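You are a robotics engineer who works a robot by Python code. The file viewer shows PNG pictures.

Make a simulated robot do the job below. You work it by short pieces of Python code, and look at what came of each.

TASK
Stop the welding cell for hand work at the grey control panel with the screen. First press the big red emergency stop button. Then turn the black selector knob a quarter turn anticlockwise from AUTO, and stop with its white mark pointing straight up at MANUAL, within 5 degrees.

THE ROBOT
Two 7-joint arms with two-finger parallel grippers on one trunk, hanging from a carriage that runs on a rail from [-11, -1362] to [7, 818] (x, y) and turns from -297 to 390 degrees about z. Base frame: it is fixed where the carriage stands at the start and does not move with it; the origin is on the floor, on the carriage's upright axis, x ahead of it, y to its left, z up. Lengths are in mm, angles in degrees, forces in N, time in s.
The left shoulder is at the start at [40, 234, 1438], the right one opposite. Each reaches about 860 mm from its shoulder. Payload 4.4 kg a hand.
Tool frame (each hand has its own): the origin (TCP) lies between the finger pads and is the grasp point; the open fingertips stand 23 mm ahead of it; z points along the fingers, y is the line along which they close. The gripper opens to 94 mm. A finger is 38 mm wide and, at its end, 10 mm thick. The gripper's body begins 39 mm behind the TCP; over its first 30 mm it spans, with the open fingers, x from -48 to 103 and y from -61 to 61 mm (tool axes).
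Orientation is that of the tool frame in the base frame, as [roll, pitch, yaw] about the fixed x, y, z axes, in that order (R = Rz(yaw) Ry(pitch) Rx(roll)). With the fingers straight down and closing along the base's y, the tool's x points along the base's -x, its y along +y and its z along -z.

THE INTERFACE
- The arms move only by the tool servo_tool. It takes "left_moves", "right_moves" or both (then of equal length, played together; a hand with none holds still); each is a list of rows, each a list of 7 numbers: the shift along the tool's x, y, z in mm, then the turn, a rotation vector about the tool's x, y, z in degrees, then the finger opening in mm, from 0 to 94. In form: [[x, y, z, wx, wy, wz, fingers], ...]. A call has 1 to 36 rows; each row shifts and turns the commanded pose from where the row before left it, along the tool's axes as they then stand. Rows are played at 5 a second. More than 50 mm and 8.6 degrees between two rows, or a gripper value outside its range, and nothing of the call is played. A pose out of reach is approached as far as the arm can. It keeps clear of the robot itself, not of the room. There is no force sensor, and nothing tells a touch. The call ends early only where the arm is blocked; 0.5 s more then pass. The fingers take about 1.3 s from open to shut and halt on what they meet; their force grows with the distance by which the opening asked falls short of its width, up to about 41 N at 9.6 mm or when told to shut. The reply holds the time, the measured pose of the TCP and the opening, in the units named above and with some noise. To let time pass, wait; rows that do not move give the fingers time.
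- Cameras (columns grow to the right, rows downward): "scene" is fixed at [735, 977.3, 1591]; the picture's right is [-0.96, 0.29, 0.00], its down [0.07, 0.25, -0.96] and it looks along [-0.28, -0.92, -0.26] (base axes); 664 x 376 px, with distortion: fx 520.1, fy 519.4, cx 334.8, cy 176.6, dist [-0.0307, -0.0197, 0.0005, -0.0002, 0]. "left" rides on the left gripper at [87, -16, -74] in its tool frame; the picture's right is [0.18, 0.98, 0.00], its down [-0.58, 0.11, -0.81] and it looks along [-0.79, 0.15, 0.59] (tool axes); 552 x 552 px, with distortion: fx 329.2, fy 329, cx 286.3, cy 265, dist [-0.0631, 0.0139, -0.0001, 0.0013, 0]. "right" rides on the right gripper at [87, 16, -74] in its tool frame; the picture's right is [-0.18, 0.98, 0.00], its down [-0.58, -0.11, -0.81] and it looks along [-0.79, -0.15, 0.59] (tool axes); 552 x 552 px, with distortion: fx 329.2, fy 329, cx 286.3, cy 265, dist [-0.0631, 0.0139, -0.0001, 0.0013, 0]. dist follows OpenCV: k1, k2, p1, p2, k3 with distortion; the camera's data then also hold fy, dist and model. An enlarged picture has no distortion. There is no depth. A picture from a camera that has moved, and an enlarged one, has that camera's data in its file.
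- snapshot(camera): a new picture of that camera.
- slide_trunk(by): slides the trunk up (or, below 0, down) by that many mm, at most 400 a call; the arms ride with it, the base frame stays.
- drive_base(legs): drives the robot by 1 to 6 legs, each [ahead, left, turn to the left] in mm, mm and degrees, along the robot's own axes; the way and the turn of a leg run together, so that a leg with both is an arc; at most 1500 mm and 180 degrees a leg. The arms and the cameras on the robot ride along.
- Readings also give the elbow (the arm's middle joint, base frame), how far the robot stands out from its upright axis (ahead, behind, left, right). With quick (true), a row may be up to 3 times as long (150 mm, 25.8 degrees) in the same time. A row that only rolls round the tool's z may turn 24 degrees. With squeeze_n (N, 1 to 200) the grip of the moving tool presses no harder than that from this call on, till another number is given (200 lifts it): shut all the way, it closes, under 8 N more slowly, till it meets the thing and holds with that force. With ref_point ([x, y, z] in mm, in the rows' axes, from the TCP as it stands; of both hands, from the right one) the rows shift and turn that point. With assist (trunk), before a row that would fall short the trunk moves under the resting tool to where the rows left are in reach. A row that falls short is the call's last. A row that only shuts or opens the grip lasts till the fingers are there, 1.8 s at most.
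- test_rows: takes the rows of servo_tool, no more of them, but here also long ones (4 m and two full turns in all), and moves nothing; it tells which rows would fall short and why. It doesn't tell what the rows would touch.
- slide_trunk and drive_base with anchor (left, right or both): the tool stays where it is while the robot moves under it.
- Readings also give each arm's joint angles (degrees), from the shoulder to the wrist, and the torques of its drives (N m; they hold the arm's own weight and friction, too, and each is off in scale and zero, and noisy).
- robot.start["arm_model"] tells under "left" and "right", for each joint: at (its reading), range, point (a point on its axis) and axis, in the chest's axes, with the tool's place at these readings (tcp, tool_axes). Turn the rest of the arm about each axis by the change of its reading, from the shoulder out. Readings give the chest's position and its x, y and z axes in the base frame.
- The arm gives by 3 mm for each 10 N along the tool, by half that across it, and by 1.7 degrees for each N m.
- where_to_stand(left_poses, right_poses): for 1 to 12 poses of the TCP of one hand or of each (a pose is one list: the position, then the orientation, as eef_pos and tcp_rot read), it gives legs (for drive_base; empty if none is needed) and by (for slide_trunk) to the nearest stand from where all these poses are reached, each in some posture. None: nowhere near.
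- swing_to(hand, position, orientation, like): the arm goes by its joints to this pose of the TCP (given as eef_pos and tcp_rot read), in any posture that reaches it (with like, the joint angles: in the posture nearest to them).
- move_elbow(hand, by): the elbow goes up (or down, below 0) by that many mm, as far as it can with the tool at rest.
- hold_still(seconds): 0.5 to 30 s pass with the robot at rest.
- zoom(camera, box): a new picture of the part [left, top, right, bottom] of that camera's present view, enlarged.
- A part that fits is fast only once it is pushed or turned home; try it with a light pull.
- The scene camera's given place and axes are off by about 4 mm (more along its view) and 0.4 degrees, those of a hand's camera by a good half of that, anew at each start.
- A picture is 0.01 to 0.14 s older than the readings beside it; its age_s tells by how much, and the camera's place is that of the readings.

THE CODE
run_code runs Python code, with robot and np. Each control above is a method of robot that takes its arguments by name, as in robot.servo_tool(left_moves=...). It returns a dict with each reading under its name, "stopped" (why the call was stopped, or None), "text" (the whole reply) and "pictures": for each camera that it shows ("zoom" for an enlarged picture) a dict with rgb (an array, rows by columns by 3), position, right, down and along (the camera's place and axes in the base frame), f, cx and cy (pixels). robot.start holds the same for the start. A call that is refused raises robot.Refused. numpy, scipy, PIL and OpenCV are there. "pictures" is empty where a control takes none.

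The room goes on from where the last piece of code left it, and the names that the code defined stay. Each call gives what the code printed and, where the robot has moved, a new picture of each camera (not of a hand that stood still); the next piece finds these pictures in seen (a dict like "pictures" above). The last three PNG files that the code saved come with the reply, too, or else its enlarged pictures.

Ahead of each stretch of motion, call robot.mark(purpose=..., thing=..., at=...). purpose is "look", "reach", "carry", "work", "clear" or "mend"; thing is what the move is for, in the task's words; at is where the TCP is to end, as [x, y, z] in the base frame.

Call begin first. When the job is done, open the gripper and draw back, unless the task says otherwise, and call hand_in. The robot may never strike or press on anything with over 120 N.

Request:
begin()

```text
The code runs in /workdir/runs/start0.
time_s: 0.0
left_eef_pos: [388.1, 444.0, 1557.7]
left_tcp_rot: [180.0, 0.1, -179.9]
left_grip_width: 93.9
left_joint angles: [-2.0, 126.5, 18.4, 100.9, 129.0, -96.0, 19.8]
left_joint torques: [9.38, 14.28, 7.12, -4.21, 0.07, -0.06, -0.1]
left_elbow: [77.2, 528.7, 1664.9]
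right_eef_pos: [493.2, 63.3, 1470.5]
right_tcp_rot: [-180.0, 0.0, -180.0]
right_grip_width: 94.0
right_joint angles: [106.9, 5.6, -81.1, 80.5, -74.7, 102.8, -102.1]
right_joint torques: [19.38, 1.65, 8.73, -2.27, 0.27, 0.11, -0.1]
right_elbow: [398.1, -236.9, 1552.4]
trunk travel left (down, up): [-575.0, 195.0]
robot x, y, heading: [-1.7, 2.0, 0.0]
stands out: [541.0, 94.0, 610.0, 308.0]
chest position: [-0.6, -0.0, 1438.0]
chest axes: [[1.0, 0.0, 0.0], [0.0, 1.0, 0.0], [0.0, 0.0, 1.0]]
at 0 s; pictures: scene, right, left
```

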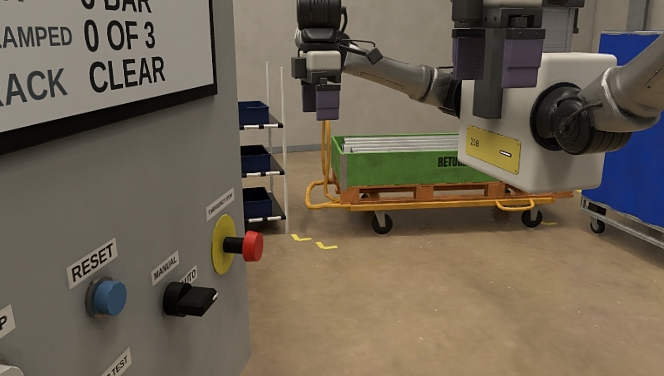

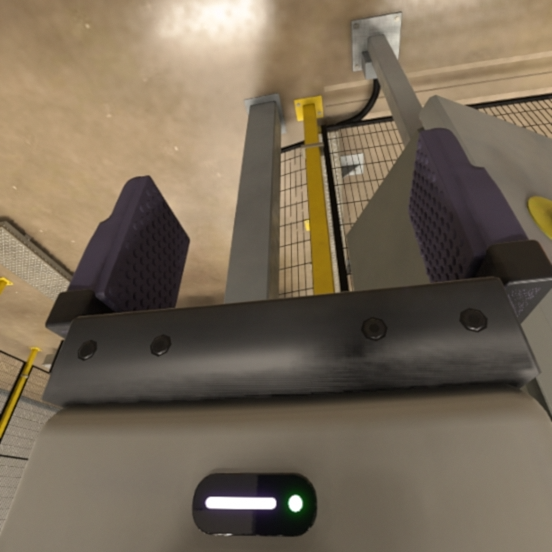

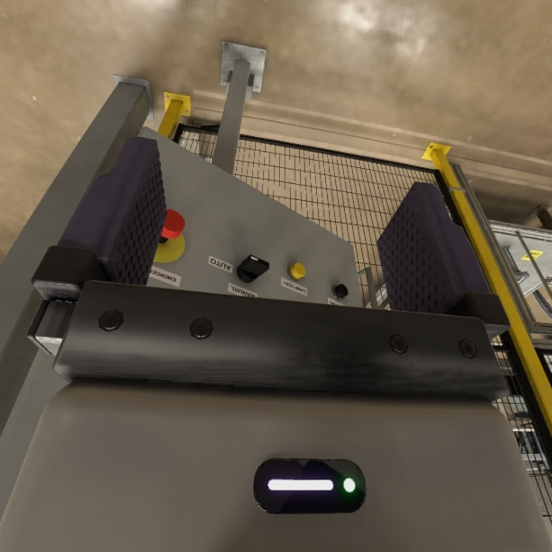

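```python
import numpy as np
from PIL import Image
print(robot.start.keys())
for k,v in robot.start.items():
    if k not in ('pictures',): print(k, v)
for c,p in robot.start['pictures'].items():
    print(c,{k:v for k,v in p.items() if k!='rgb'})
z1=robot.zoom(camera='scene',box=[140,180,290,330])
z2=robot.zoom(camera='left',box=[140,190,320,320])
print(z1['text']); print(z2['text'])
for z in (z1,z2):
    print({k:v for k,v in z['pictures']['zoom'].items() if k!='rgb'}, z['pictures']['zoom']['rgb'].shape)
```

```text
dict_keys(['stopped', 'text', 'time_s', 'left_eef_pos', 'left_tcp_rot', 'left_grip_width', 'left_joint angles', 'left_joint torques', 'left_elbow', 'right_eef_pos', 'right_tcp_rot', 'right_grip_width', 'right_joint angles', 'right_joint torques', 'right_elbow', 'trunk travel left (down, up)', 'robot x, y, heading', 'stands out', 'chest position', 'chest axes', 'pictures', 'arm_model'])
stopped None
text time_s: 0.0
left_eef_pos: [388.1, 444.0, 1557.7]
left_tcp_rot: [180.0, 0.1, -179.9]
left_grip_width: 93.9
left_joint angles: [-2.0, 126.5, 18.4, 100.9, 129.0, -96.0, 19.8]
left_joint torques: [9.38, 14.28, 7.12, -4.21, 0.07, -0.06, -0.1]
left_elbow: [77.2, 528.7, 1664.9]
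right_eef_pos: [493.2, 63.3, 1470.5]
right_tcp_rot: [-180.0, 0.0, -180.0]
right_grip_width: 94.0
right_joint angles: [106.9, 5.6, -81.1, 80.5, -74.7, 102.8, -102.1]
right_joint torques: [19.38, 1.65, 8.73, -2.27, 0.27, 0.11, -0.1]
right_elbow: [398.1, -236.9, 1552.4]
trunk travel left (down, up): [-575.0, 195.0]
robot x, y, heading: [-1.7, 2.0, 0.0]
stands out: [541.0, 94.0, 610.0, 308.0]
chest position: [-0.6, -0.0, 1438.0]
chest axes: [[1.0, 0.0, 0.0], [0.0, 1.0, 0.0], [0.0, 0.0, 1.0]]
time_s 0.0
left_eef_pos [388.1, 444.0, 1557.7]
left_tcp_rot [180.0, 0.1, -179.9]
left_grip_width 93.9
left_joint angles [-2.0, 126.5, 18.4, 100.9, 129.0, -96.0, 19.8]
left_joint torques [9.38, 14.28, 7.12, -4.21, 0.07, -0.06, -0.1]
left_elbow [77.2, 528.7, 1664.9]
right_eef_pos [493.2, 63.3, 1470.5]
right_tcp_rot [-180.0, 0.0, -180.0]
right_grip_width 94.0
right_joint angles [106.9, 5.6, -81.1, 80.5, -74.7, 102.8, -102.1]
right_joint torques [19.38, 1.65, 8.73, -2.27, 0.27, 0.11, -0.1]
right_elbow [398.1, -236.9, 1552.4]
trunk travel left (down, up) [-575.0, 195.0]
robot x, y, heading [-1.7, 2.0, 0.0]
stands out [541.0, 94.0, 610.0, 308.0]
chest position [-0.6, -0.0, 1438.0]
chest axes [[1.0, 0.0, 0.0], [0.0, 1.0, 0.0], [0.0, 0.0, 1.0]]
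arm_model {'left': {'at': [-2.03, 126.55, 18.43, 100.87, 129.01, -95.96, 19.78], 'range': [[-66.0, 170.0], [-23.0, 147.0], [-147.0, 147.0], [2.0, 144.0], [-164.0, 164.0], [-115.0, 115.0], [-172.0, 172.0]], 'point': [[40.0, 161.4, 0.0], [40.0, 234.3, 0.0], [42.4, 324.6, 66.9], [77.8, 529.3, 229.8], [181.6, 517.8, 260.2], [388.8, 443.4, 283.2], [388.8, 443.4, 228.2]], 'axis': [[0.0, -1.0, 0.0], [0.9994, 0.0, -0.0355], [-0.0211, -0.8034, -0.5951], [0.2889, 0.5649, -0.7729], [-0.936, 0.3364, -0.1039], [-0.3382, -0.9411, 0.0001], [-0.0001, 0.0001, 1.0]], 'slides': [False, False, False, False, False, False, False], 'tcp': [388.8, 443.4, 121.2], 'tool_axes': [[-1.0, -0.0002, -0.0001], [-0.0002, 1.0, -0.0001], [0.0001, -0.0001, -1.0]]}, 'right': {'at': [106.95, 5.62, -81.05, 80.51, -74.72, 102.8, -102.05], 'range': [[-66.0, 170.0], [-23.0, 147.0], [-147.0, 147.0], [2.0, 144.0], [-164.0, 164.0], [-115.0, 115.0], [-172.0, 172.0]], 'point': [[40.0, -161.4, 0.0], [40.0, -234.4, 0.0], [147.0, -245.4, 32.6], [398.0, -240.3, 114.2], [448.3, -149.1, 145.4], [493.4, 62.0, 194.6], [493.4, 62.0, 139.6]], 'axis': [[0.0, -1.0, 0.0], [0.2915, 0.0, -0.9566], [0.952, -0.098, 0.2901], [-0.3025, -0.1548, 0.9405], [0.2035, 0.9535, 0.2224], [-0.978, 0.2088, 0.0], [0.0001, 0.0008, -1.0]], 'slides': [False, False, False, False, False, False, False], 'tcp': [493.4, 62.1, 32.6], 'tool_axes': [[-1.0, 0.0, -0.0001], [0.0, 1.0, 0.0008], [0.0001, 0.0008, -1.0]]}}
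scene {'position': array([ 735. ,  977.3, 1591. ]), 'right': array([-0.9584,  0.2854,  0.    ]), 'down': array([ 0.0748,  0.2513, -0.965 ]), 'along': array([-0.2754, -0.9249, -0.2622]), 'f': 520.1, 'cx': 334.8, 'cy': 176.6, 'fy': 519.4, 'dist': array([-0.0307, -0.0197,  0.0005, -0.0002,  0.    ]), 'model': 'radial', 'age_s': 0.029}
right {'position': array([ 408. ,   79.7, 1542.6]), 'right': array([1.836e-01, 9.830e-01, 5.000e-04]), 'down': array([ 0.5817, -0.1091,  0.8061]), 'along': array([ 0.7924, -0.1477, -0.5918]), 'f': 329.2, 'cx': 286.3, 'cy': 265.0, 'fy': 329.0, 'dist': array([-0.0631,  0.0139, -0.0001,  0.0013,  0.    ]), 'model': 'radial', 'age_s': 0.037}
left {'position': array([ 302.9,  427.6, 1633.2]), 'right': array([-1.841e-01,  9.829e-01,  4.000e-04]), 'down': array([0.581 , 0.1085, 0.8066]), 'along': array([ 0.7928,  0.1487, -0.591 ]), 'f': 329.2, 'cx': 286.3, 'cy': 265.0, 'fy': 329.0, 'dist': array([-0.0631,  0.0139, -0.0001,  0.0013,  0.    ]), 'model': 'radial', 'age_s': 0.032}
2.49 times; it has an f, cx and cy of its own
3.02 times; it has an f, cx and cy of its own
{'position': array([ 735. ,  977.3, 1591. ]), 'right': array([-0.9584,  0.2854,  0.    ]), 'down': array([ 0.0748,  0.2513, -0.965 ]), 'along': array([-0.2754, -0.9249, -0.2622]), 'f': 1294.6, 'cx': 632.0, 'cy': -8.6, 'age_s': 0.029} (377, 664, 3)
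{'position': array([ 302.9,  427.6, 1633.2]), 'right': array([-1.841e-01,  9.829e-01,  4.000e-04]), 'down': array([0.581 , 0.1085, 0.8066]), 'along': array([ 0.7928,  0.1487, -0.591 ]), 'f': 995.1, 'cx': 449.8, 'cy': 306.8, 'age_s': 0.032} (552, 552, 3)
at 0 s; pictures: 002_zoom.png, 003_zoom.png
```

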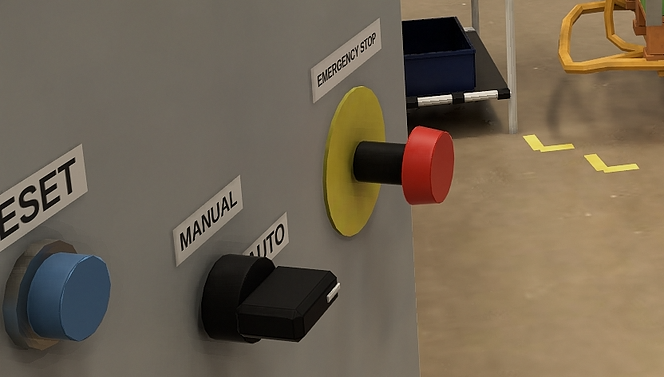

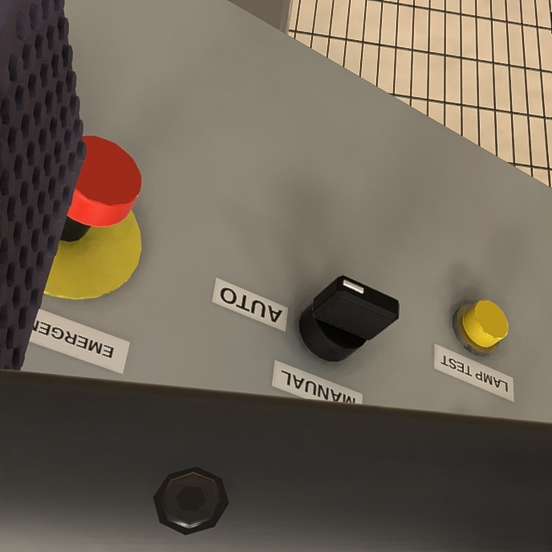

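```python
def Z(cam,box,name=None):
    z=robot.zoom(camera=cam,box=box); p=z['pictures']['zoom']
    print(z['text'],p['f'],p['cx'],p['cy'],p['rgb'].shape)
    return p
zs_knob=Z('scene',[135,245,245,325])
zs_btn=Z('scene',[185,185,295,280])
zl_knob=Z('left',[200,225,292,317])
zl_btn=Z('left',[130,195,222,287])
```

```text
4.64 times; it has an f, cx and cy of its own 2414.7 1008.0 -318.4 (377, 664, 3)
3.95 times; it has an f, cx and cy of its own 2052.0 707.1 -33.2 (377, 664, 3)
5.95 times; it has an f, cx and cy of its own 1960.2 517.6 239.8 (552, 552, 3)
5.83 times; it has an f, cx and cy of its own 1918.9 928.2 418.6 (552, 552, 3)
at 0 s; pictures: 005_zoom.png, 006_zoom.png, 007_zoom.png
```

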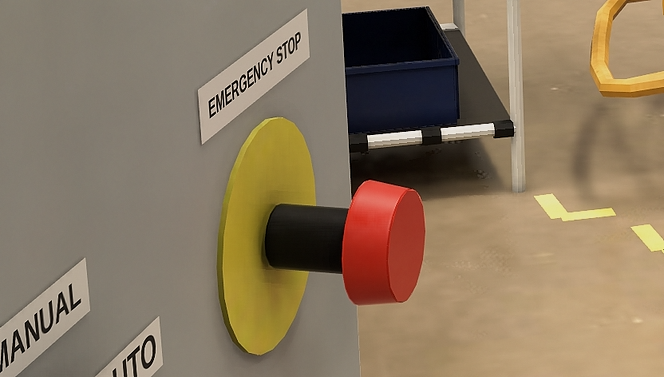

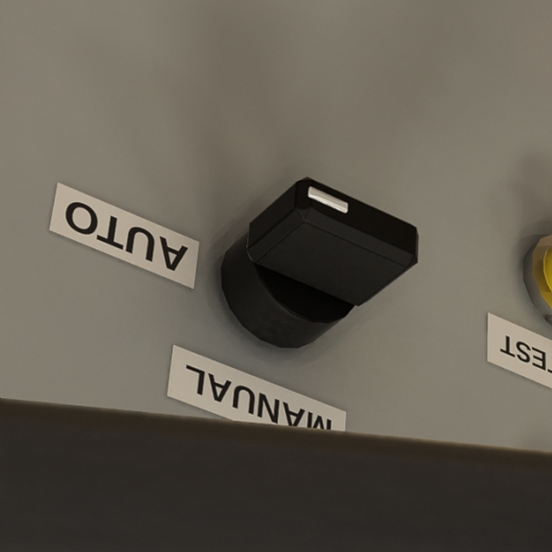

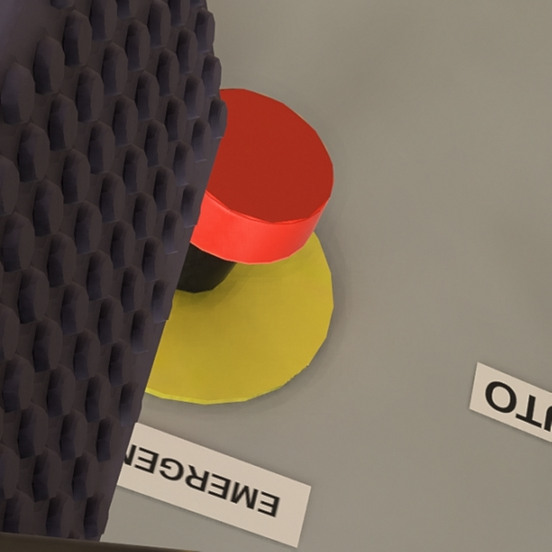

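```python
import cv2
def big(p,name,s=2,box=None):
    im=p['rgb']
    if box: im=im[box[1]:box[3],box[0]:box[2]]
    Image.fromarray(im).resize((im.shape[1]*s,im.shape[0]*s),Image.LANCZOS).save(name)
big(zs_knob,'a.png',2)
big(zl_knob,'b.png',2)
big(robot.start['pictures']['scene'],'c.png',2)
```

```text
at 0 s; pictures: a.png, b.png, c.png
```

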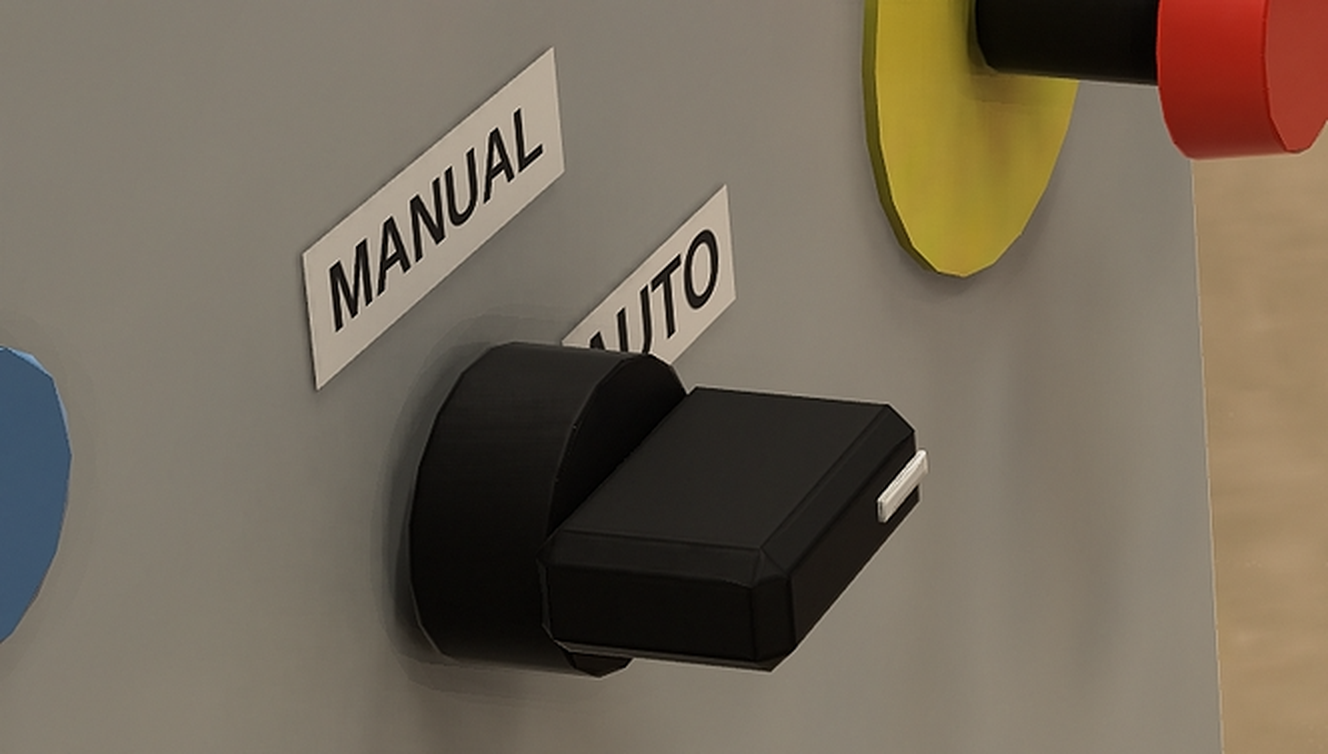

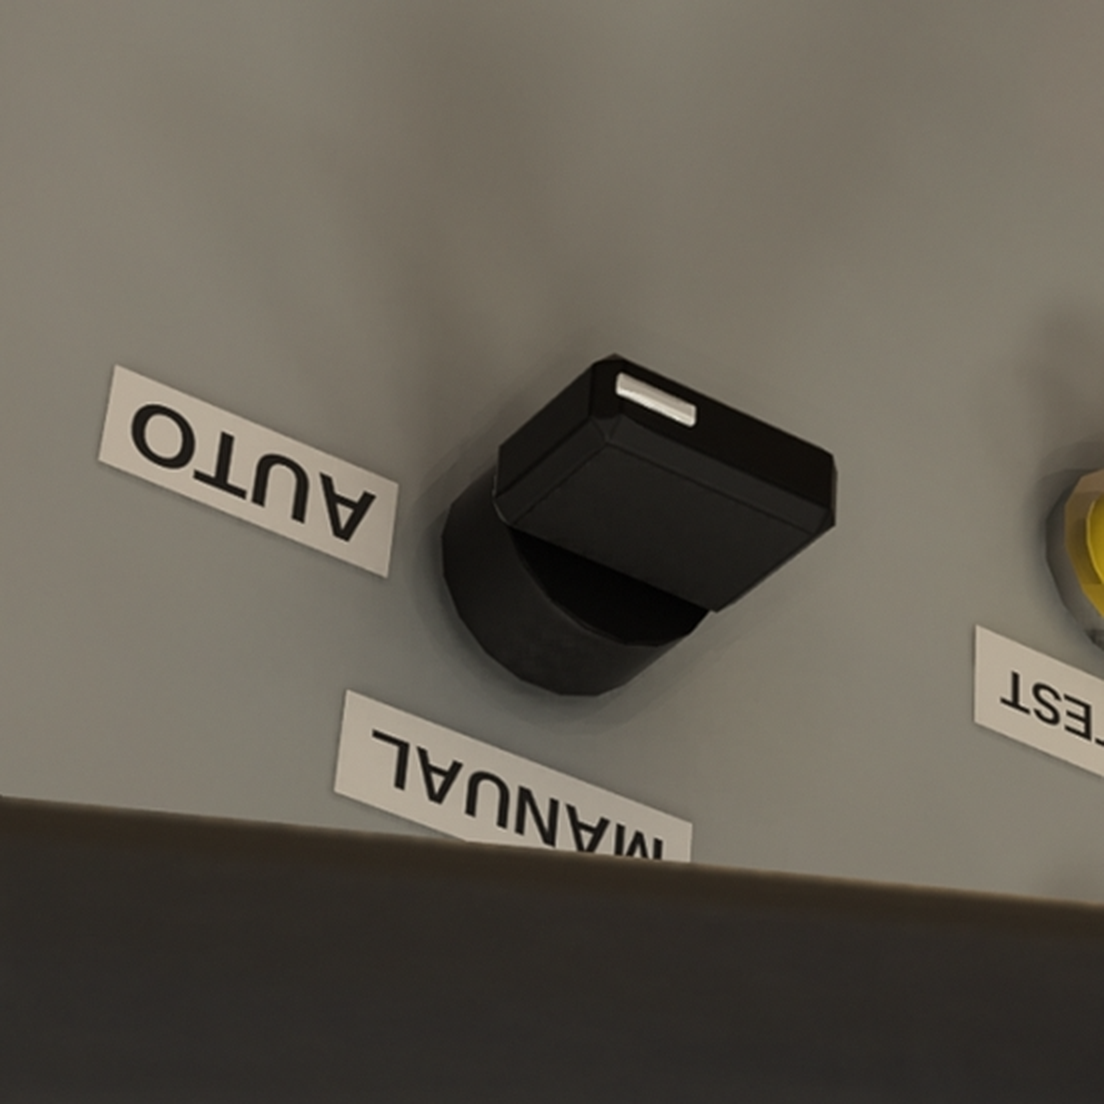

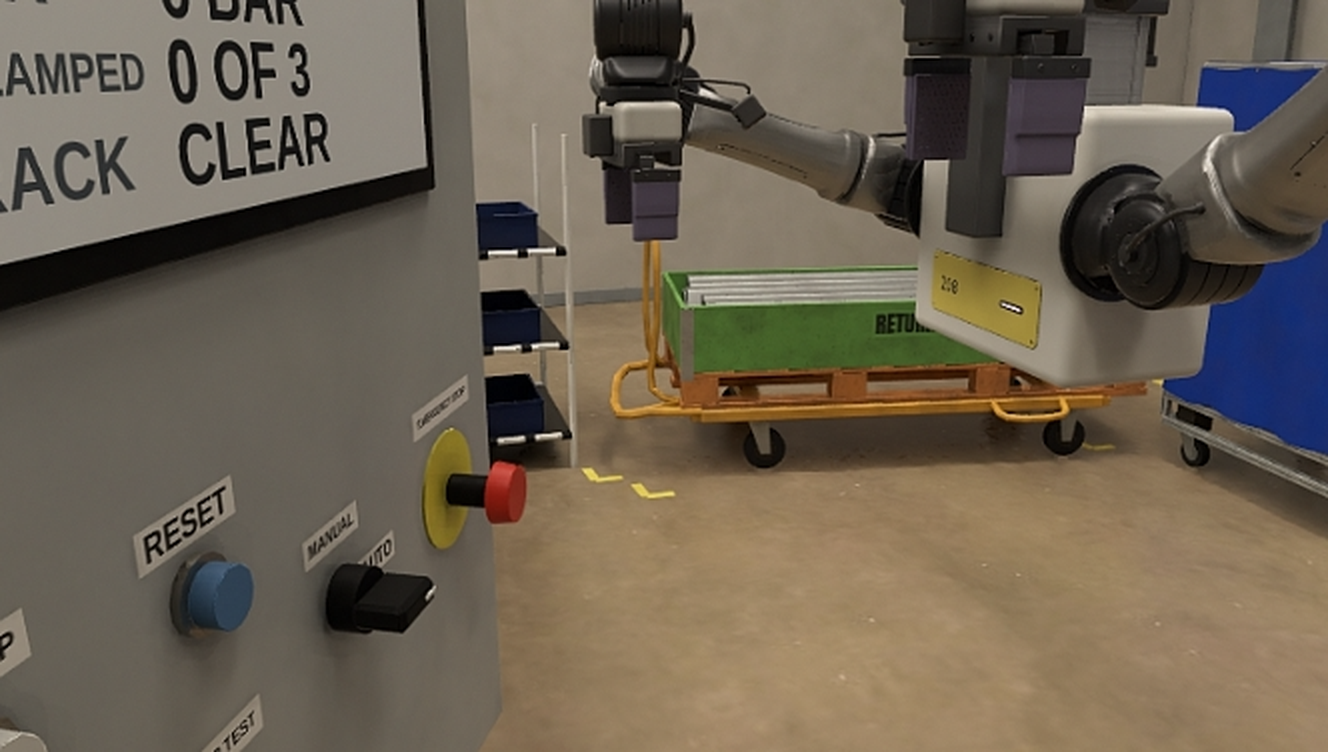

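```python
def ray(p,u,v):
    if 'dist' in p and p.get('dist') is not None:
        K=np.array([[p['f'],0,p['cx']],[0,p.get('fy',p['f']),p['cy']],[0,0,1]])
        x,y=cv2.undistortPoints(np.array([[[u,v]]],float),K,np.array(p['dist'],float))[0,0]
    else:
        x=(u-p['cx'])/p['f']; y=(v-p['cy'])/p['f']
    d=np.array(p['along'])+x*np.array(p['right'])+y*np.array(p['down'])
    return np.array(p['position'],float), d/np.linalg.norm(d)
def tri(*obs):
    A=np.zeros((3,3));b=np.zeros(3);rs=[ray(*o) for o in obs]
    for o,d in rs:
        M=np.eye(3)-np.outer(d,d);A+=M;b+=M@o
    X=np.linalg.solve(A,b)
    return X,[round(float(np.linalg.norm(np.cross(X-o,d))),2) for o,d in rs]
def proj(p,X):
    v=np.array(X,float)-p['position']; x=v@p['right']/(v@p['along']); y=v@p['down']/(v@p['along'])
    if p.get('dist') is not None:
        k1,k2,p1,p2,k3=p['dist']; r2=x*x+y*y; s=1+k1*r2+k2*r2*r2
        x,y=x*s+2*p1*x*y+p2*(r2+2*x*x), y*s+p1*(r2+2*y*y)+2*p2*x*y
    return np.array([p['f']*x+p['cx'],p.get('fy',p['f'])*y+p['cy']])
h=lambda u,v:((u+.5)/2-.5,(v+.5)/2-.5)
P={}
for n,a,b in [('man_BR',(564,171),(346,690)),('man_TR',(554,46),(335,792)),('man_BL',(317,390),(692,824)),
              ('auto_TR',(726,184),(98,460)),('auto_BR',(736,297),(116,365)),('auto_TL',(562,341),(387,577)),
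              ('mark_out',(925,460),(620,383)),('mark_in',(884,509),(694,415))]:
    P[n],e=tri((zs_knob,*h(*a)),(zl_knob,*h(*b))); print(n,P[n].round(1),e)
for n,a,b in [('em_BL',(202,144),(311,486)),('em_TL',(198,90),(298,547)),('red',(406,246),(264,155))]:
    P[n],e=tri((zs_btn,*a),(zl_btn,*b)); print(n,P[n].round(1),e)
```

```text
man_BR [ 749.8  418.1 1346.9] [0.35, 0.35]
man_TR [ 749.7  418.3 1362.9] [0.26, 0.26]
man_BL [ 776.   467.4 1346.4] [0.51, 0.51]
auto_TR [ 731.1  383.1 1327.1] [0.35, 0.35]
auto_BR [ 731.   383.3 1311.4] [0.4, 0.4]
auto_TL [ 751.7  421.7 1326.7] [0.46, 0.46]
mark_out [ 711.8  449.3 1319.2] [0.78, 0.78]
mark_in [ 717.2  459.7 1319. ] [0.75, 0.75]
em_BL [ 713.7  350.5 1368.4] [0.15, 0.15]
em_TL [ 713.7  350.7 1386.2] [0.29, 0.29]
red [ 649.3  335.5 1320.2] [0.01, 0.01]
at 0 s; pictures: none, as the robot has not moved
```

```python
zs_hand=Z('scene',[400,0,664,200])
zs_h2=Z('scene',[430,0,570,130])
S=robot.start['pictures']
def floor(p,u,v,z=0):
    o,d=ray(p,u,v); return o+d*(z-o[2])/d[2]
print('post',floor(S['right'],262,103),floor(S['left'],131,85))
print('stand',floor(S['right'],377,45),floor(S['left'],243,66))
print('yellow',floor(S['right'],309,106),floor(S['left'],177,103),floor(S['left'],437,152))
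big(S['left'],'b.png',2)
```

```text
1.84 times; it has an f, cx and cy of its own 956.4 -4.9 333.0 (377, 664, 3)
2.84 times; it has an f, cx and cy of its own 1479.1 -142.5 509.6 (377, 664, 3)
post [ 1.16417374e+03 -1.79489586e+02 -2.27373675e-13] [1167.51393434 -184.4346918     0.        ]
stand [ 1.00430919e+03  3.56605374e+02 -2.27373675e-13] [988.63094087 350.64277289   0.        ]
yellow [1220.6878328    39.44520097    0.        ] [1.22464365e+03 3.43050560e+01 2.27373675e-13] [1245.17350079 1491.52369125    0.        ]
at 0 s; pictures: b.png
```

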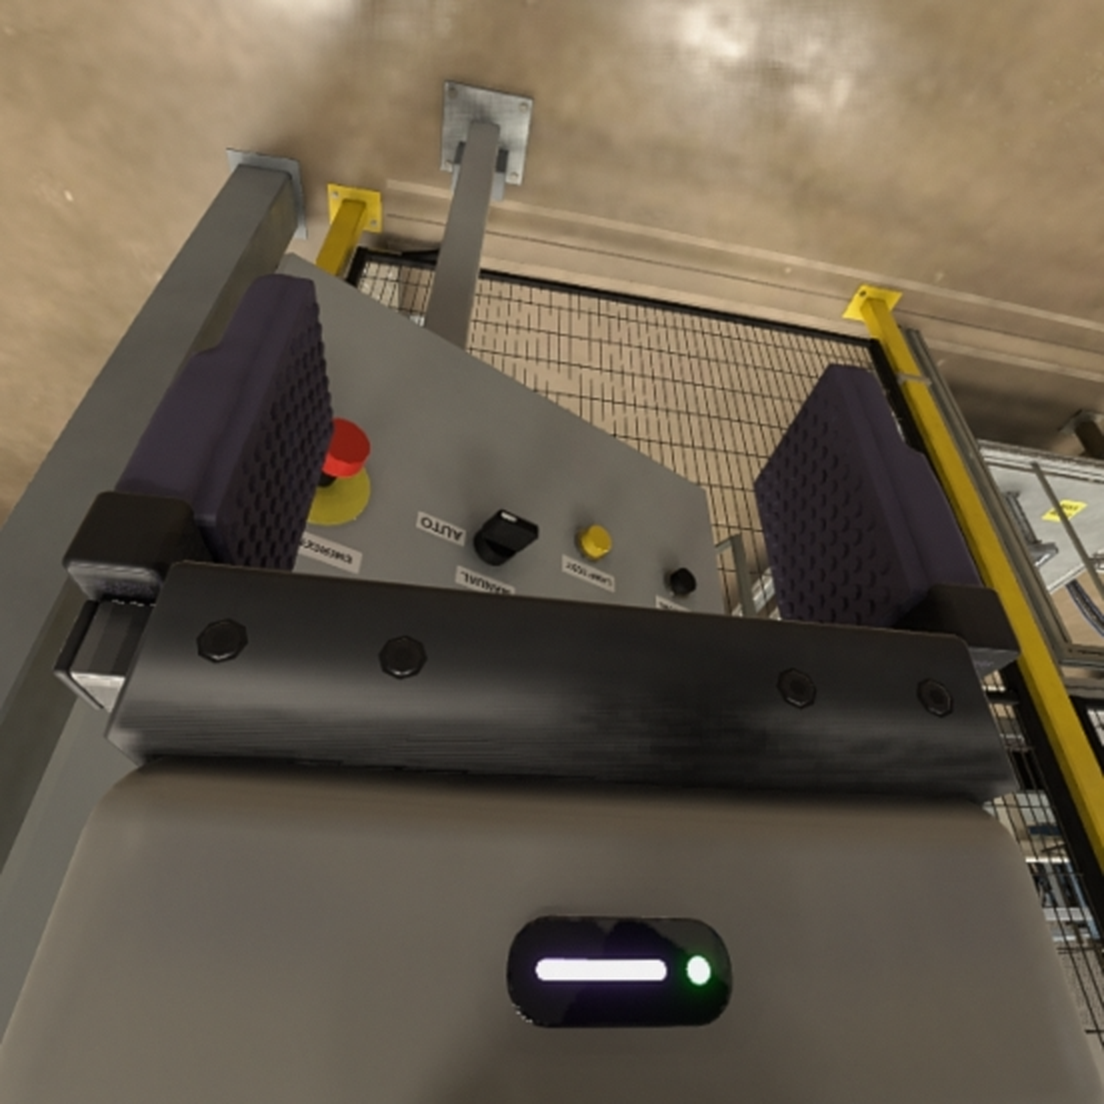

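```python
big(zs_hand,'a.png',2); big(zs_h2,'b.png',2)
print(proj(S['scene'],[388,444,1558]),proj(S['scene'],[0,0,1438]),proj(S['scene'],[0,0,1600]),proj(S['scene'],[493,63,1470]))
```

```text
[491.02013304  65.79568529] [526.75127686 107.73885926] [533.55152561  32.38212889] [318.82784004 104.52757971]
at 0 s; pictures: a.png, b.png
```

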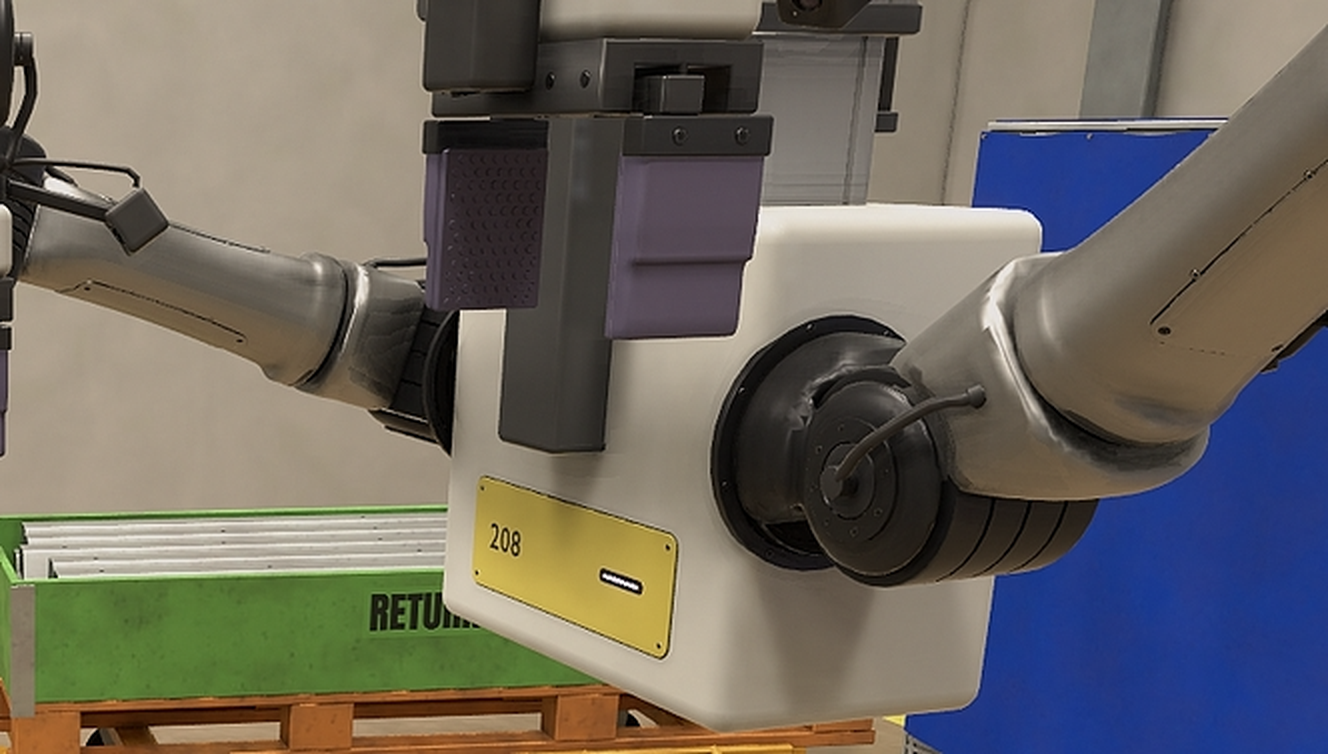

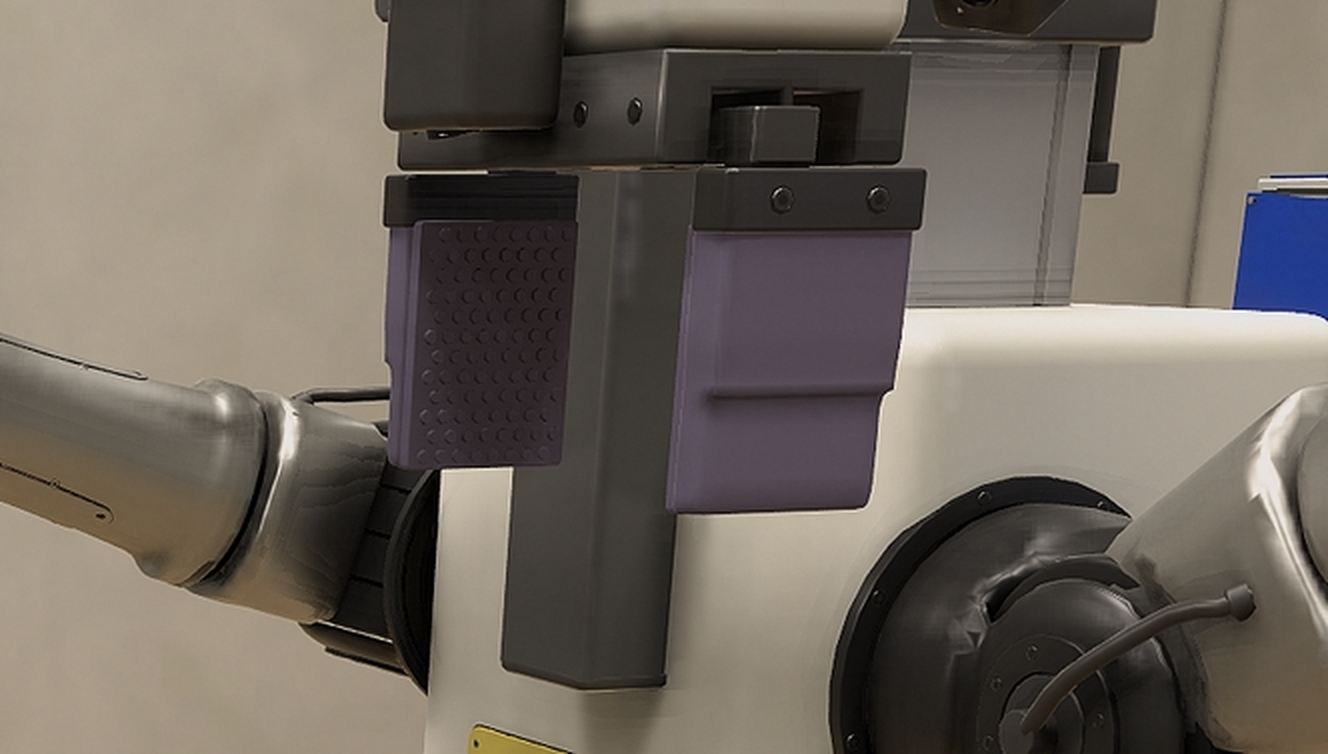

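```python
from scipy.spatial.transform import Rotation as Rot, Slerp
pts=np.array([P[k] for k in P if k[:3] in('man','aut','em_')])
c=pts[:,:2].mean(0); u,s,vt=np.linalg.svd(pts[:,:2]-c); t=np.r_[vt[0]*np.sign(vt[0][1]),0]
nin=np.array([t[1],-t[0],0]); up=np.array([0,0,1.]); O=np.r_[c,0]
print('t',t,'nin',nin,np.degrees(np.arctan2(nin[1],nin[0])))
def pc(X): X=np.array(X)-O; return np.array([X@t,-X@nin,X[2]])   # along panel (to the left), out of the panel, height
def cp(s,o,z): return O+s*t-o*nin+z*up
for k in P: print(k,pc(P[k]).round(1))
def onplane(p,u,v,out):
    o,d=ray(p,u,v); l=((O-out*nin-o)@nin)/(d@nin); return o+l*d
# the panel's right edge and the screen's lower edge, the other controls
for n,uv in [('edge',(242,200)),('edge',(250,355)),('screen corner',(217,94)),('screen low',(0,155)),('reset',(97,297))]:
    print(n,pc(onplane(S['scene'],*uv,0)).round(0))
print('lamp',pc(onplane(S['left'],295,273,0)).round(0))
def draw(p,polys,name,s=2):
    im=np.array(Image.fromarray(p['rgb']).resize((p['rgb'].shape[1]*s,p['rgb'].shape[0]*s),Image.LANCZOS))
    for poly in polys:
        q=np.array([(proj(p,X)+.5)*s-.5 for X in poly])
        cv2.polylines(im,[(q*16).round().astype(np.int32)],False,(0,255,0),1,cv2.LINE_AA,4)
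    Image.fromarray(im).save(name); return im
def circ(s,o,z,r): return [cp(s+r*np.cos(a),o,z+r*np.sin(a)) for a in np.linspace(0,2*np.pi,49)]
def rect(s,o,z,a,b): return [cp(s+i*a,o,z+j*b) for i,j in [(1,1),(1,-1),(-1,-1),(-1,1),(1,1)]]
sb,ob,zb=pc(P['red']); sk=(pc(P['man_BR'])[0]+pc(P['man_BL'])[0])/2; zk=1319.2
polys=[circ(sb,ob,zb,19),circ(sb,0,zb,40),circ(sk,0,zk,20),circ(sk,16,zk,20),rect(sk,47,zk,19,4),rect(sk,19,zk,22,7)]
draw(zs_knob,polys,'a.png');draw(zl_knob,polys,'b.png');draw(zs_btn,polys,'c.png');
```

```text
t [0.4709835  0.88214202 0.        ] nin [ 0.88214202 -0.4709835   0.        ] -28.098156862214058
man_BR [ 2.1600e+01 -1.0000e-01  1.3469e+03]
man_TR [2.1600e+01 1.0000e-01 1.3629e+03]
man_BL [  77.4    0.  1346.4]
auto_TR [-1.8200e+01 -1.0000e-01  1.3271e+03]
auto_BR [-1.8100e+01  1.0000e-01  1.3114e+03]
auto_TL [  25.6   -0.  1326.7]
mark_out [  31.2   48.2 1319.2]
mark_in [  42.8   48.3 1319. ]
em_BL [ -55.1   -0.  1368.4]
em_TL [ -54.9    0.  1386.2]
red [ -98.6   49.7 1320.2]
edge [-172.    0. 1360.]
edge [-172.    0. 1100.]
screen corner [-106.   -0. 1520.]
screen low [ 235.    0. 1518.]
reset [ 161.   -0. 1378.]
lamp [ 161.    0. 1268.]
at 0 s; pictures: a.png, b.png, c.png
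```

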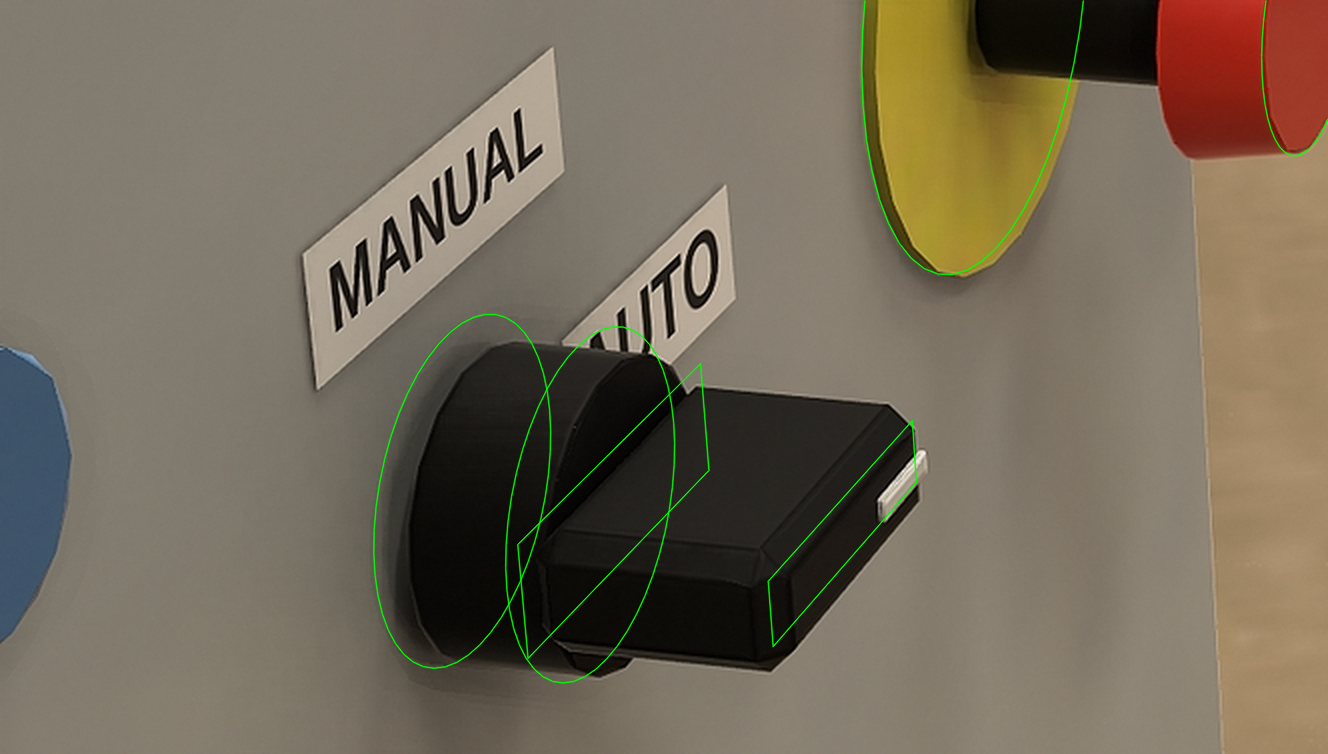

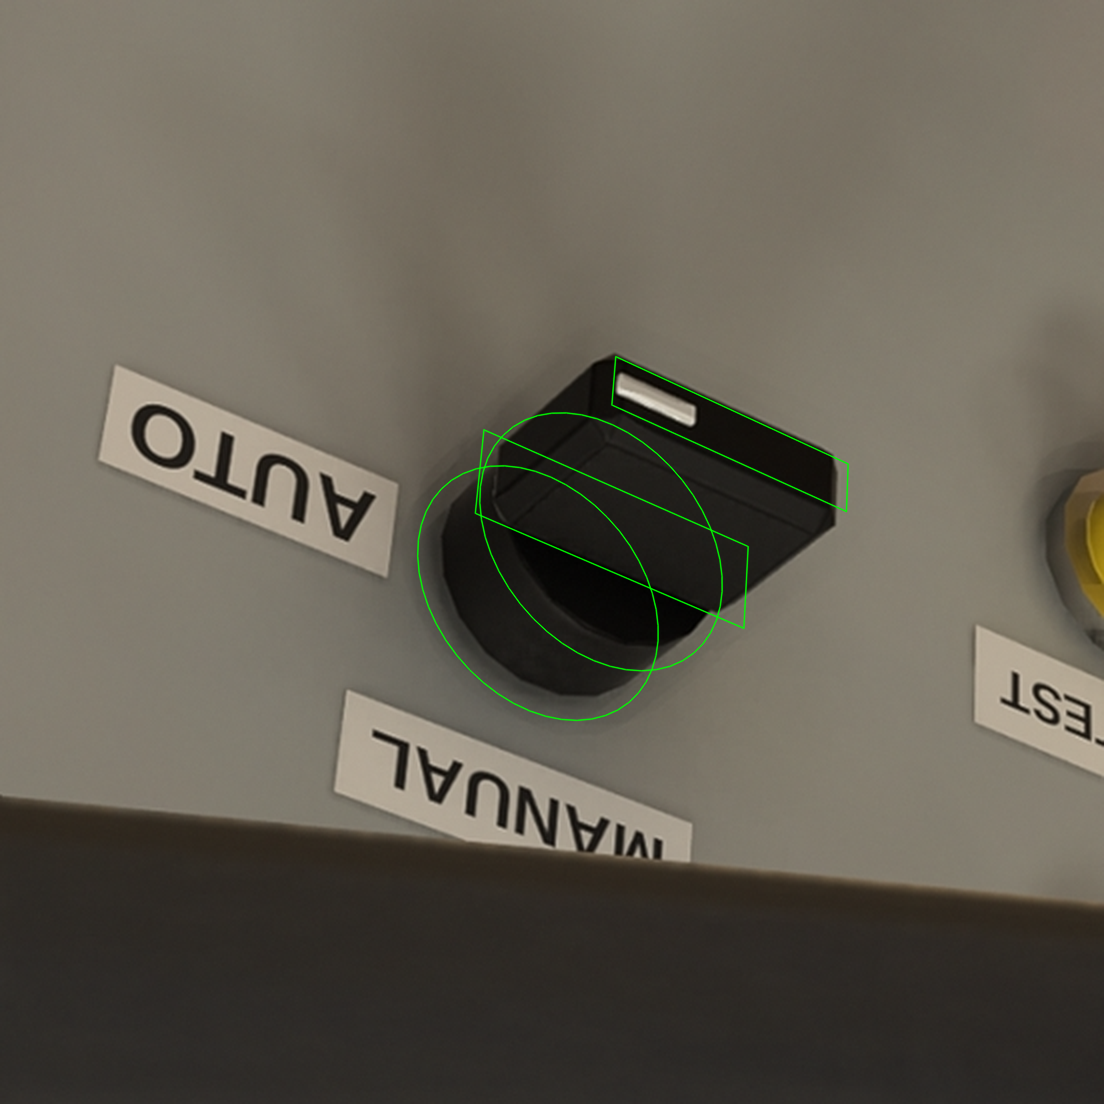

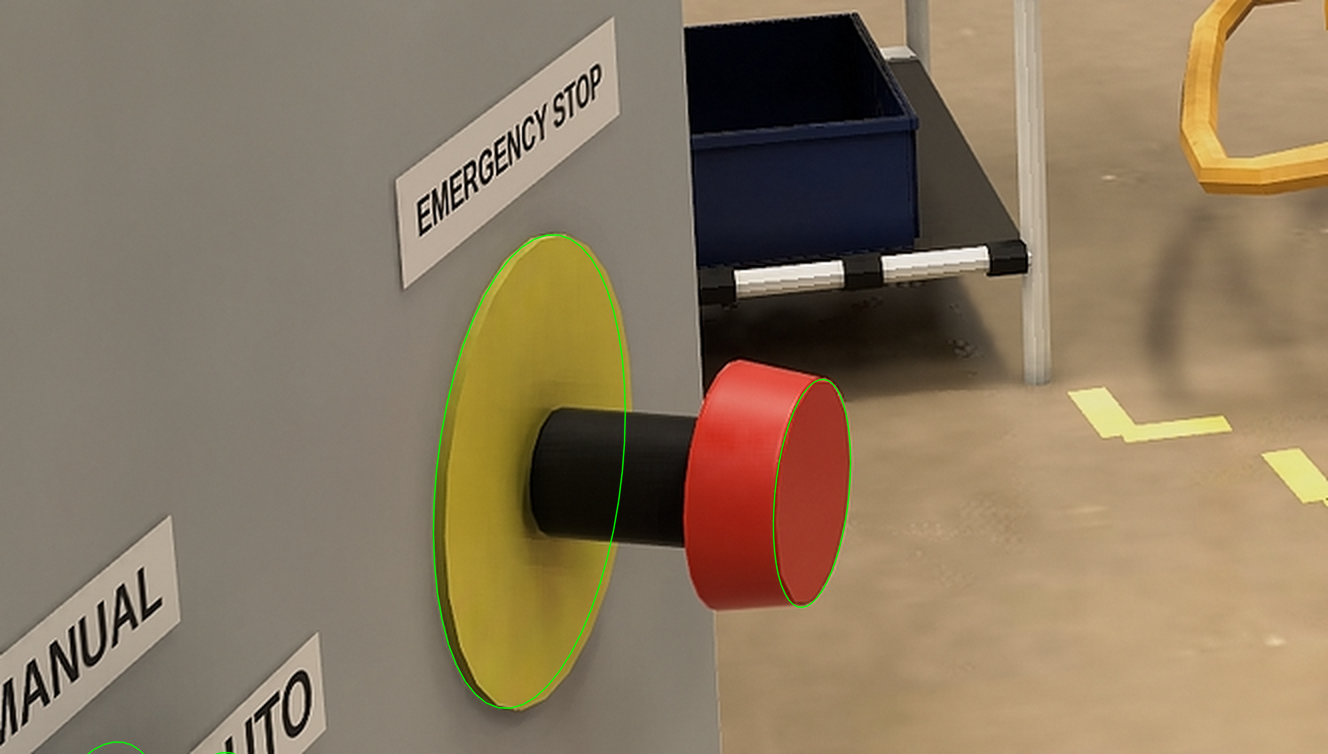

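```python
def Rm(rpy): return Rot.from_euler('xyz',rpy,degrees=True).as_matrix()
def Rtool(roll):  # roll 0: tool x down; +90 (clockwise seen from the front): tool x to the left
    x=-up; z=nin; y=np.cross(z,x)
    return np.c_[x,y,z]@Rot.from_euler('z',roll,degrees=True).as_matrix()
def rows_from(p0,R0,poses):
    rows=[]
    for p,R,g in poses:
        rows.append([*map(float,R0.T@(p-p0)),*map(float,np.degrees(Rot.from_matrix(R0.T@R).as_rotvec())),float(g)]); p0,R0=p,R
    return rows
p0=np.array(robot.start['left_eef_pos']); R0=Rm(robot.start['left_tcp_rot'])
for rb,rk in [(0,90),(90,90),(-90,-90),(0,-90)]:
    print('roll',rb,rk,Rtool(rk)[:,0].round(2),'turn',np.degrees(Rot.from_matrix(R0.T@Rtool(rb)).magnitude()).round(0))
    poses=[(cp(sb,ob+23+60,zb),Rtool(rb),0),(cp(sb,ob+23-20,zb),Rtool(rb),0),(cp(sb,ob+23+40,zb),Rtool(rb),0),
           (cp(sk,110,zk),Rtool(rk),50),(cp(sk,47,zk),Rtool(rk),50),(cp(sk,47,zk),Rtool(rk-90),0),(cp(sk,200,zk),Rtool(rk-90),50)]
    r=robot.test_rows(left_moves=rows_from(p0,R0,poses)); print(r['text'])
print(r.keys())
```

```text
roll 0 90 [ 0.47  0.88 -0.  ] turn 93.0
left hand would fall short: row 5, 6 (row 5: joint 1, 2 at its end (1 is at the shoulder); short by 17.0 mm and 0.0 degrees; another posture of the arm reaches the last pose; with assist the robot looks for a place from which the rows are in reach)
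roll 90 90 [ 0.47  0.88 -0.  ] turn 137.0
left hand would fall short: row 5, 6, 7 (row 5: joint 1 at its end (1 is at the shoulder); short by 19.0 mm and 0.0 degrees; another posture of the arm reaches the last pose; with assist the robot looks for a place from which the rows are in reach)
roll -90 -90 [-0.47 -0.88 -0.  ] turn 105.0
left hand would fall short: row 1, 2, 3, 4, 5, 6, 7 (row 1: joint 1, 5 at its end (1 is at the shoulder); short by 46.0 mm and 16.0 degrees; another posture of the arm reaches the last pose; with assist the robot looks for a place from which the rows are in reach)
roll 0 -90 [-0.47 -0.88 -0.  ] turn 93.0
left hand would fall short: row 5, 6, 7 (row 5: joint 1, 2 at its end (1 is at the shoulder); short by 17.0 mm and 0.0 degrees; another posture of the arm reaches the last pose; with assist the robot looks for a place from which the rows are in reach)
dict_keys(['stopped', 'text', 'left hand would fall short', 'pictures'])
at 0 s; pictures: scene
```

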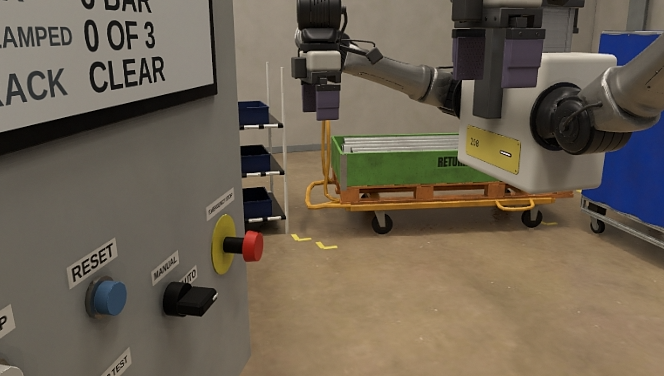

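```python
from scipy.optimize import least_squares
AM=robot.start['arm_model']['left']
at=np.array(AM['at']);rng=np.array(AM['range']);JP=np.array(AM['point']);JA=np.array(AM['axis']);JA=JA/np.linalg.norm(JA,axis=1)[:,None]
T0=np.array(AM['tcp']);TR0=np.array(AM['tool_axes']).T
def fk(q,chest=np.array([-0.6,0,1438.]),CR=np.eye(3),full=False):
    R=np.eye(3);p=np.zeros(3);js=[]
    for i in range(7):
        js.append(chest+CR@(R@JP[i]+p))
        Ri=Rot.from_rotvec(JA[i]*np.radians(q[i]-at[i])).as_matrix()
        p=p+R@(JP[i]-Ri@JP[i]);R=R@Ri
    out=(chest+CR@(R@T0+p),CR@R@TR0)
    return (*out,np.array(js)) if full else out
def ik(p,R,q0,w=0.02,**kw):
    def f(q):
        a,b=fk(q,**kw); return np.r_[a-p,5*np.degrees(Rot.from_matrix(b@R.T).as_rotvec()),w*(q-q0)]
    s=least_squares(f,np.clip(q0,rng[:,0]+1,rng[:,1]-1),bounds=(rng[:,0],rng[:,1]))
    return s.x,np.linalg.norm(s.fun[:6])
q_s=np.array(robot.start['left_joint angles'])
print(fk(q_s,full=True))
rs=np.random.default_rng(0)
for roll in (90,0,-90):
    sols=[]
    for i in range(40):
        q0=rs.uniform(rng[:,0],rng[:,1])
        q,e=ik(cp(sk,47,zk),Rtool(roll),q0)
        if e<1: sols.append((np.minimum(q-rng[:,0],rng[:,1]-q).min(),q))
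    sols.sort(key=lambda a:-a[0]); print('roll',roll)
    for m,q in sols[:14]: print(round(m),q.round(0),fk(q,full=True)[2][3].round(0))
```

```text
(array([ 387.95215842,  443.57881998, 1558.95083338]), array([[-9.99999659e-01, -5.04478767e-04, -6.91119924e-04],
       [-5.04185208e-04,  9.99999814e-01, -4.10432797e-04],
       [ 6.91306838e-04, -4.10064193e-04, -9.99999687e-01]]), array([[  39.4       ,  161.4       , 1438.        ],
       [  39.4       ,  234.3       , 1438.        ],
       [  41.76221389,  324.65838442, 1504.8224686 ],
       [  77.07540907,  529.51069103, 1667.54975803],
       [ 180.88054976,  518.02576393, 1697.93790073],
       [ 388.08032285,  443.6291131 , 1720.95077487],
       [ 388.0368115 ,  443.61203955, 1665.95079473]]))
roll 90
60 [ 57.  54. -52.  62. -23.  26.   2.] [ 252.  523. 1325.]
60 [ 72.  58. -80.  62.  13.  25. -21.] [ 256.  534. 1373.]
60 [ 56.  53. -49.  62. -27.  27.   5.] [ 252.  521. 1320.]
60 [ 56.  53. -48.  62. -28.  27.   5.] [ 252.  520. 1319.]
60 [ 69.  57. -74.  62.   6.  25. -17.] [ 255.  533. 1364.]
60 [ 76.  58. -87.  62.  22.  26. -27.] [ 258.  535. 1385.]
52 [ 44.  29.   8.  62. -92.  53.  28.] [ 289.  421. 1227.]
47 [  46.   24.   17.   62. -101.   59.   27.] [ 302.  395. 1223.]
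39 [  50.   16.   32.   62. -115.   68.   23.] [ 328.  352. 1228.]
39 [  88.   57. -108.   62.   44.   30.  -40.] [ 267.  533. 1419.]
34 [  54.   11.   43.   62. -125.   75.   19.] [ 346.  325. 1240.]
19 [  97.   54. -128.   62. -118.  -36.  132.] [ 279.  524. 1449.]
19 [  45.   26.   13.   62.   83.  -56. -153.] [ 296.  406. 1224.]
19 [  44.   35.   -2.   62.   98.  -46. -153.] [ 276.  447. 1238.]
roll 0
60 [ 56.  53. -48.  62. -27.  27.  95.] [ 252.  521. 1320.]
60 [ 70.  57. -76.  62.   8.  25.  72.] [ 255.  534. 1366.]
60 [ 69.  57. -75.  62.   8.  25.  72.] [ 255.  534. 1365.]
60 [ 55.  53. -46.  62. -31.  27.  97.] [ 252.  518. 1315.]
60 [ 66.  57. -69.  62.   0.  25.  77.] [ 254.  532. 1356.]
60 [ 64.  56. -65.  62.  -5.  25.  80.] [ 253.  531. 1349.]
60 [ 47.  45. -23.  62. -59.  35. 111.] [ 259.  491. 1273.]
60 [ 51.  49. -35.  62. -45.  30. 105.] [ 254.  507. 1295.]
60 [ 76.  58. -87.  62.  22.  26.  63.] [ 258.  535. 1384.]
59 [ 46.  43. -19.  62. -64.  37. 113.] [ 261.  484. 1266.]
58 [ 45.  42. -15.  62. -68.  39. 114.] [ 264.  477. 1258.]
58 [ 45.  39. -10.  62. 106. -41. -64.] [ 268.  467. 1250.]
53 [ 44.  30.   6.  62.  90. -51. -62.] [ 286.  426. 1229.]
48 [ 45.  25.  16.  62.  80. -58. -63.] [ 300.  399. 1223.]
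roll -90
56 [ 44.  33.   1.  62.  95. -48.  28.] [ 280.  439. 1234.]
55 [ 44.  32.   3.  62.  92. -50.  28.] [ 282.  433. 1232.]
47 [ 46.  24.  16.  62.  80. -58.  27.] [ 301.  398. 1223.]
44 [ 47.  45. -23.  62. 120. -35.  21.] [ 259.  490. 1272.]
42 [ 48.  19.  25.  62.  71. -64.  25.] [ 316.  372. 1223.]
33 [ 50.  48. -32.  62. 131. -31.  16.] [ 255.  504. 1289.]
27 [ 62.   4.  60.  62.  39. -83.  11.] [ 374.  290. 1276.]
27 [ 63.   4.  62.  62.  37. -84.  10.] [ 377.  287. 1281.]
26 [  94.   56. -121.   62. -125.  -33.  -45.] [ 274.  528. 1438.]
25 [  95.   55. -122.   62. -123.  -34.  -46.] [ 275.  527. 1440.]
25 [ 81.  58. -96.  62.  32.  27. 147.] [ 261.  535. 1399.]
23 [ 75.   0.  85.  62.  16. -91.  -3.] [ 402.  267. 1343.]
20 [  83.   58. -100.   62. -144.  -28.  -35.] [ 263.  535. 1405.]
19 [  44.   37.   -6.   62.  -78.   44. -153.] [ 272.  457. 1244.]
at 0 s; pictures: none, as the robot has not moved
```

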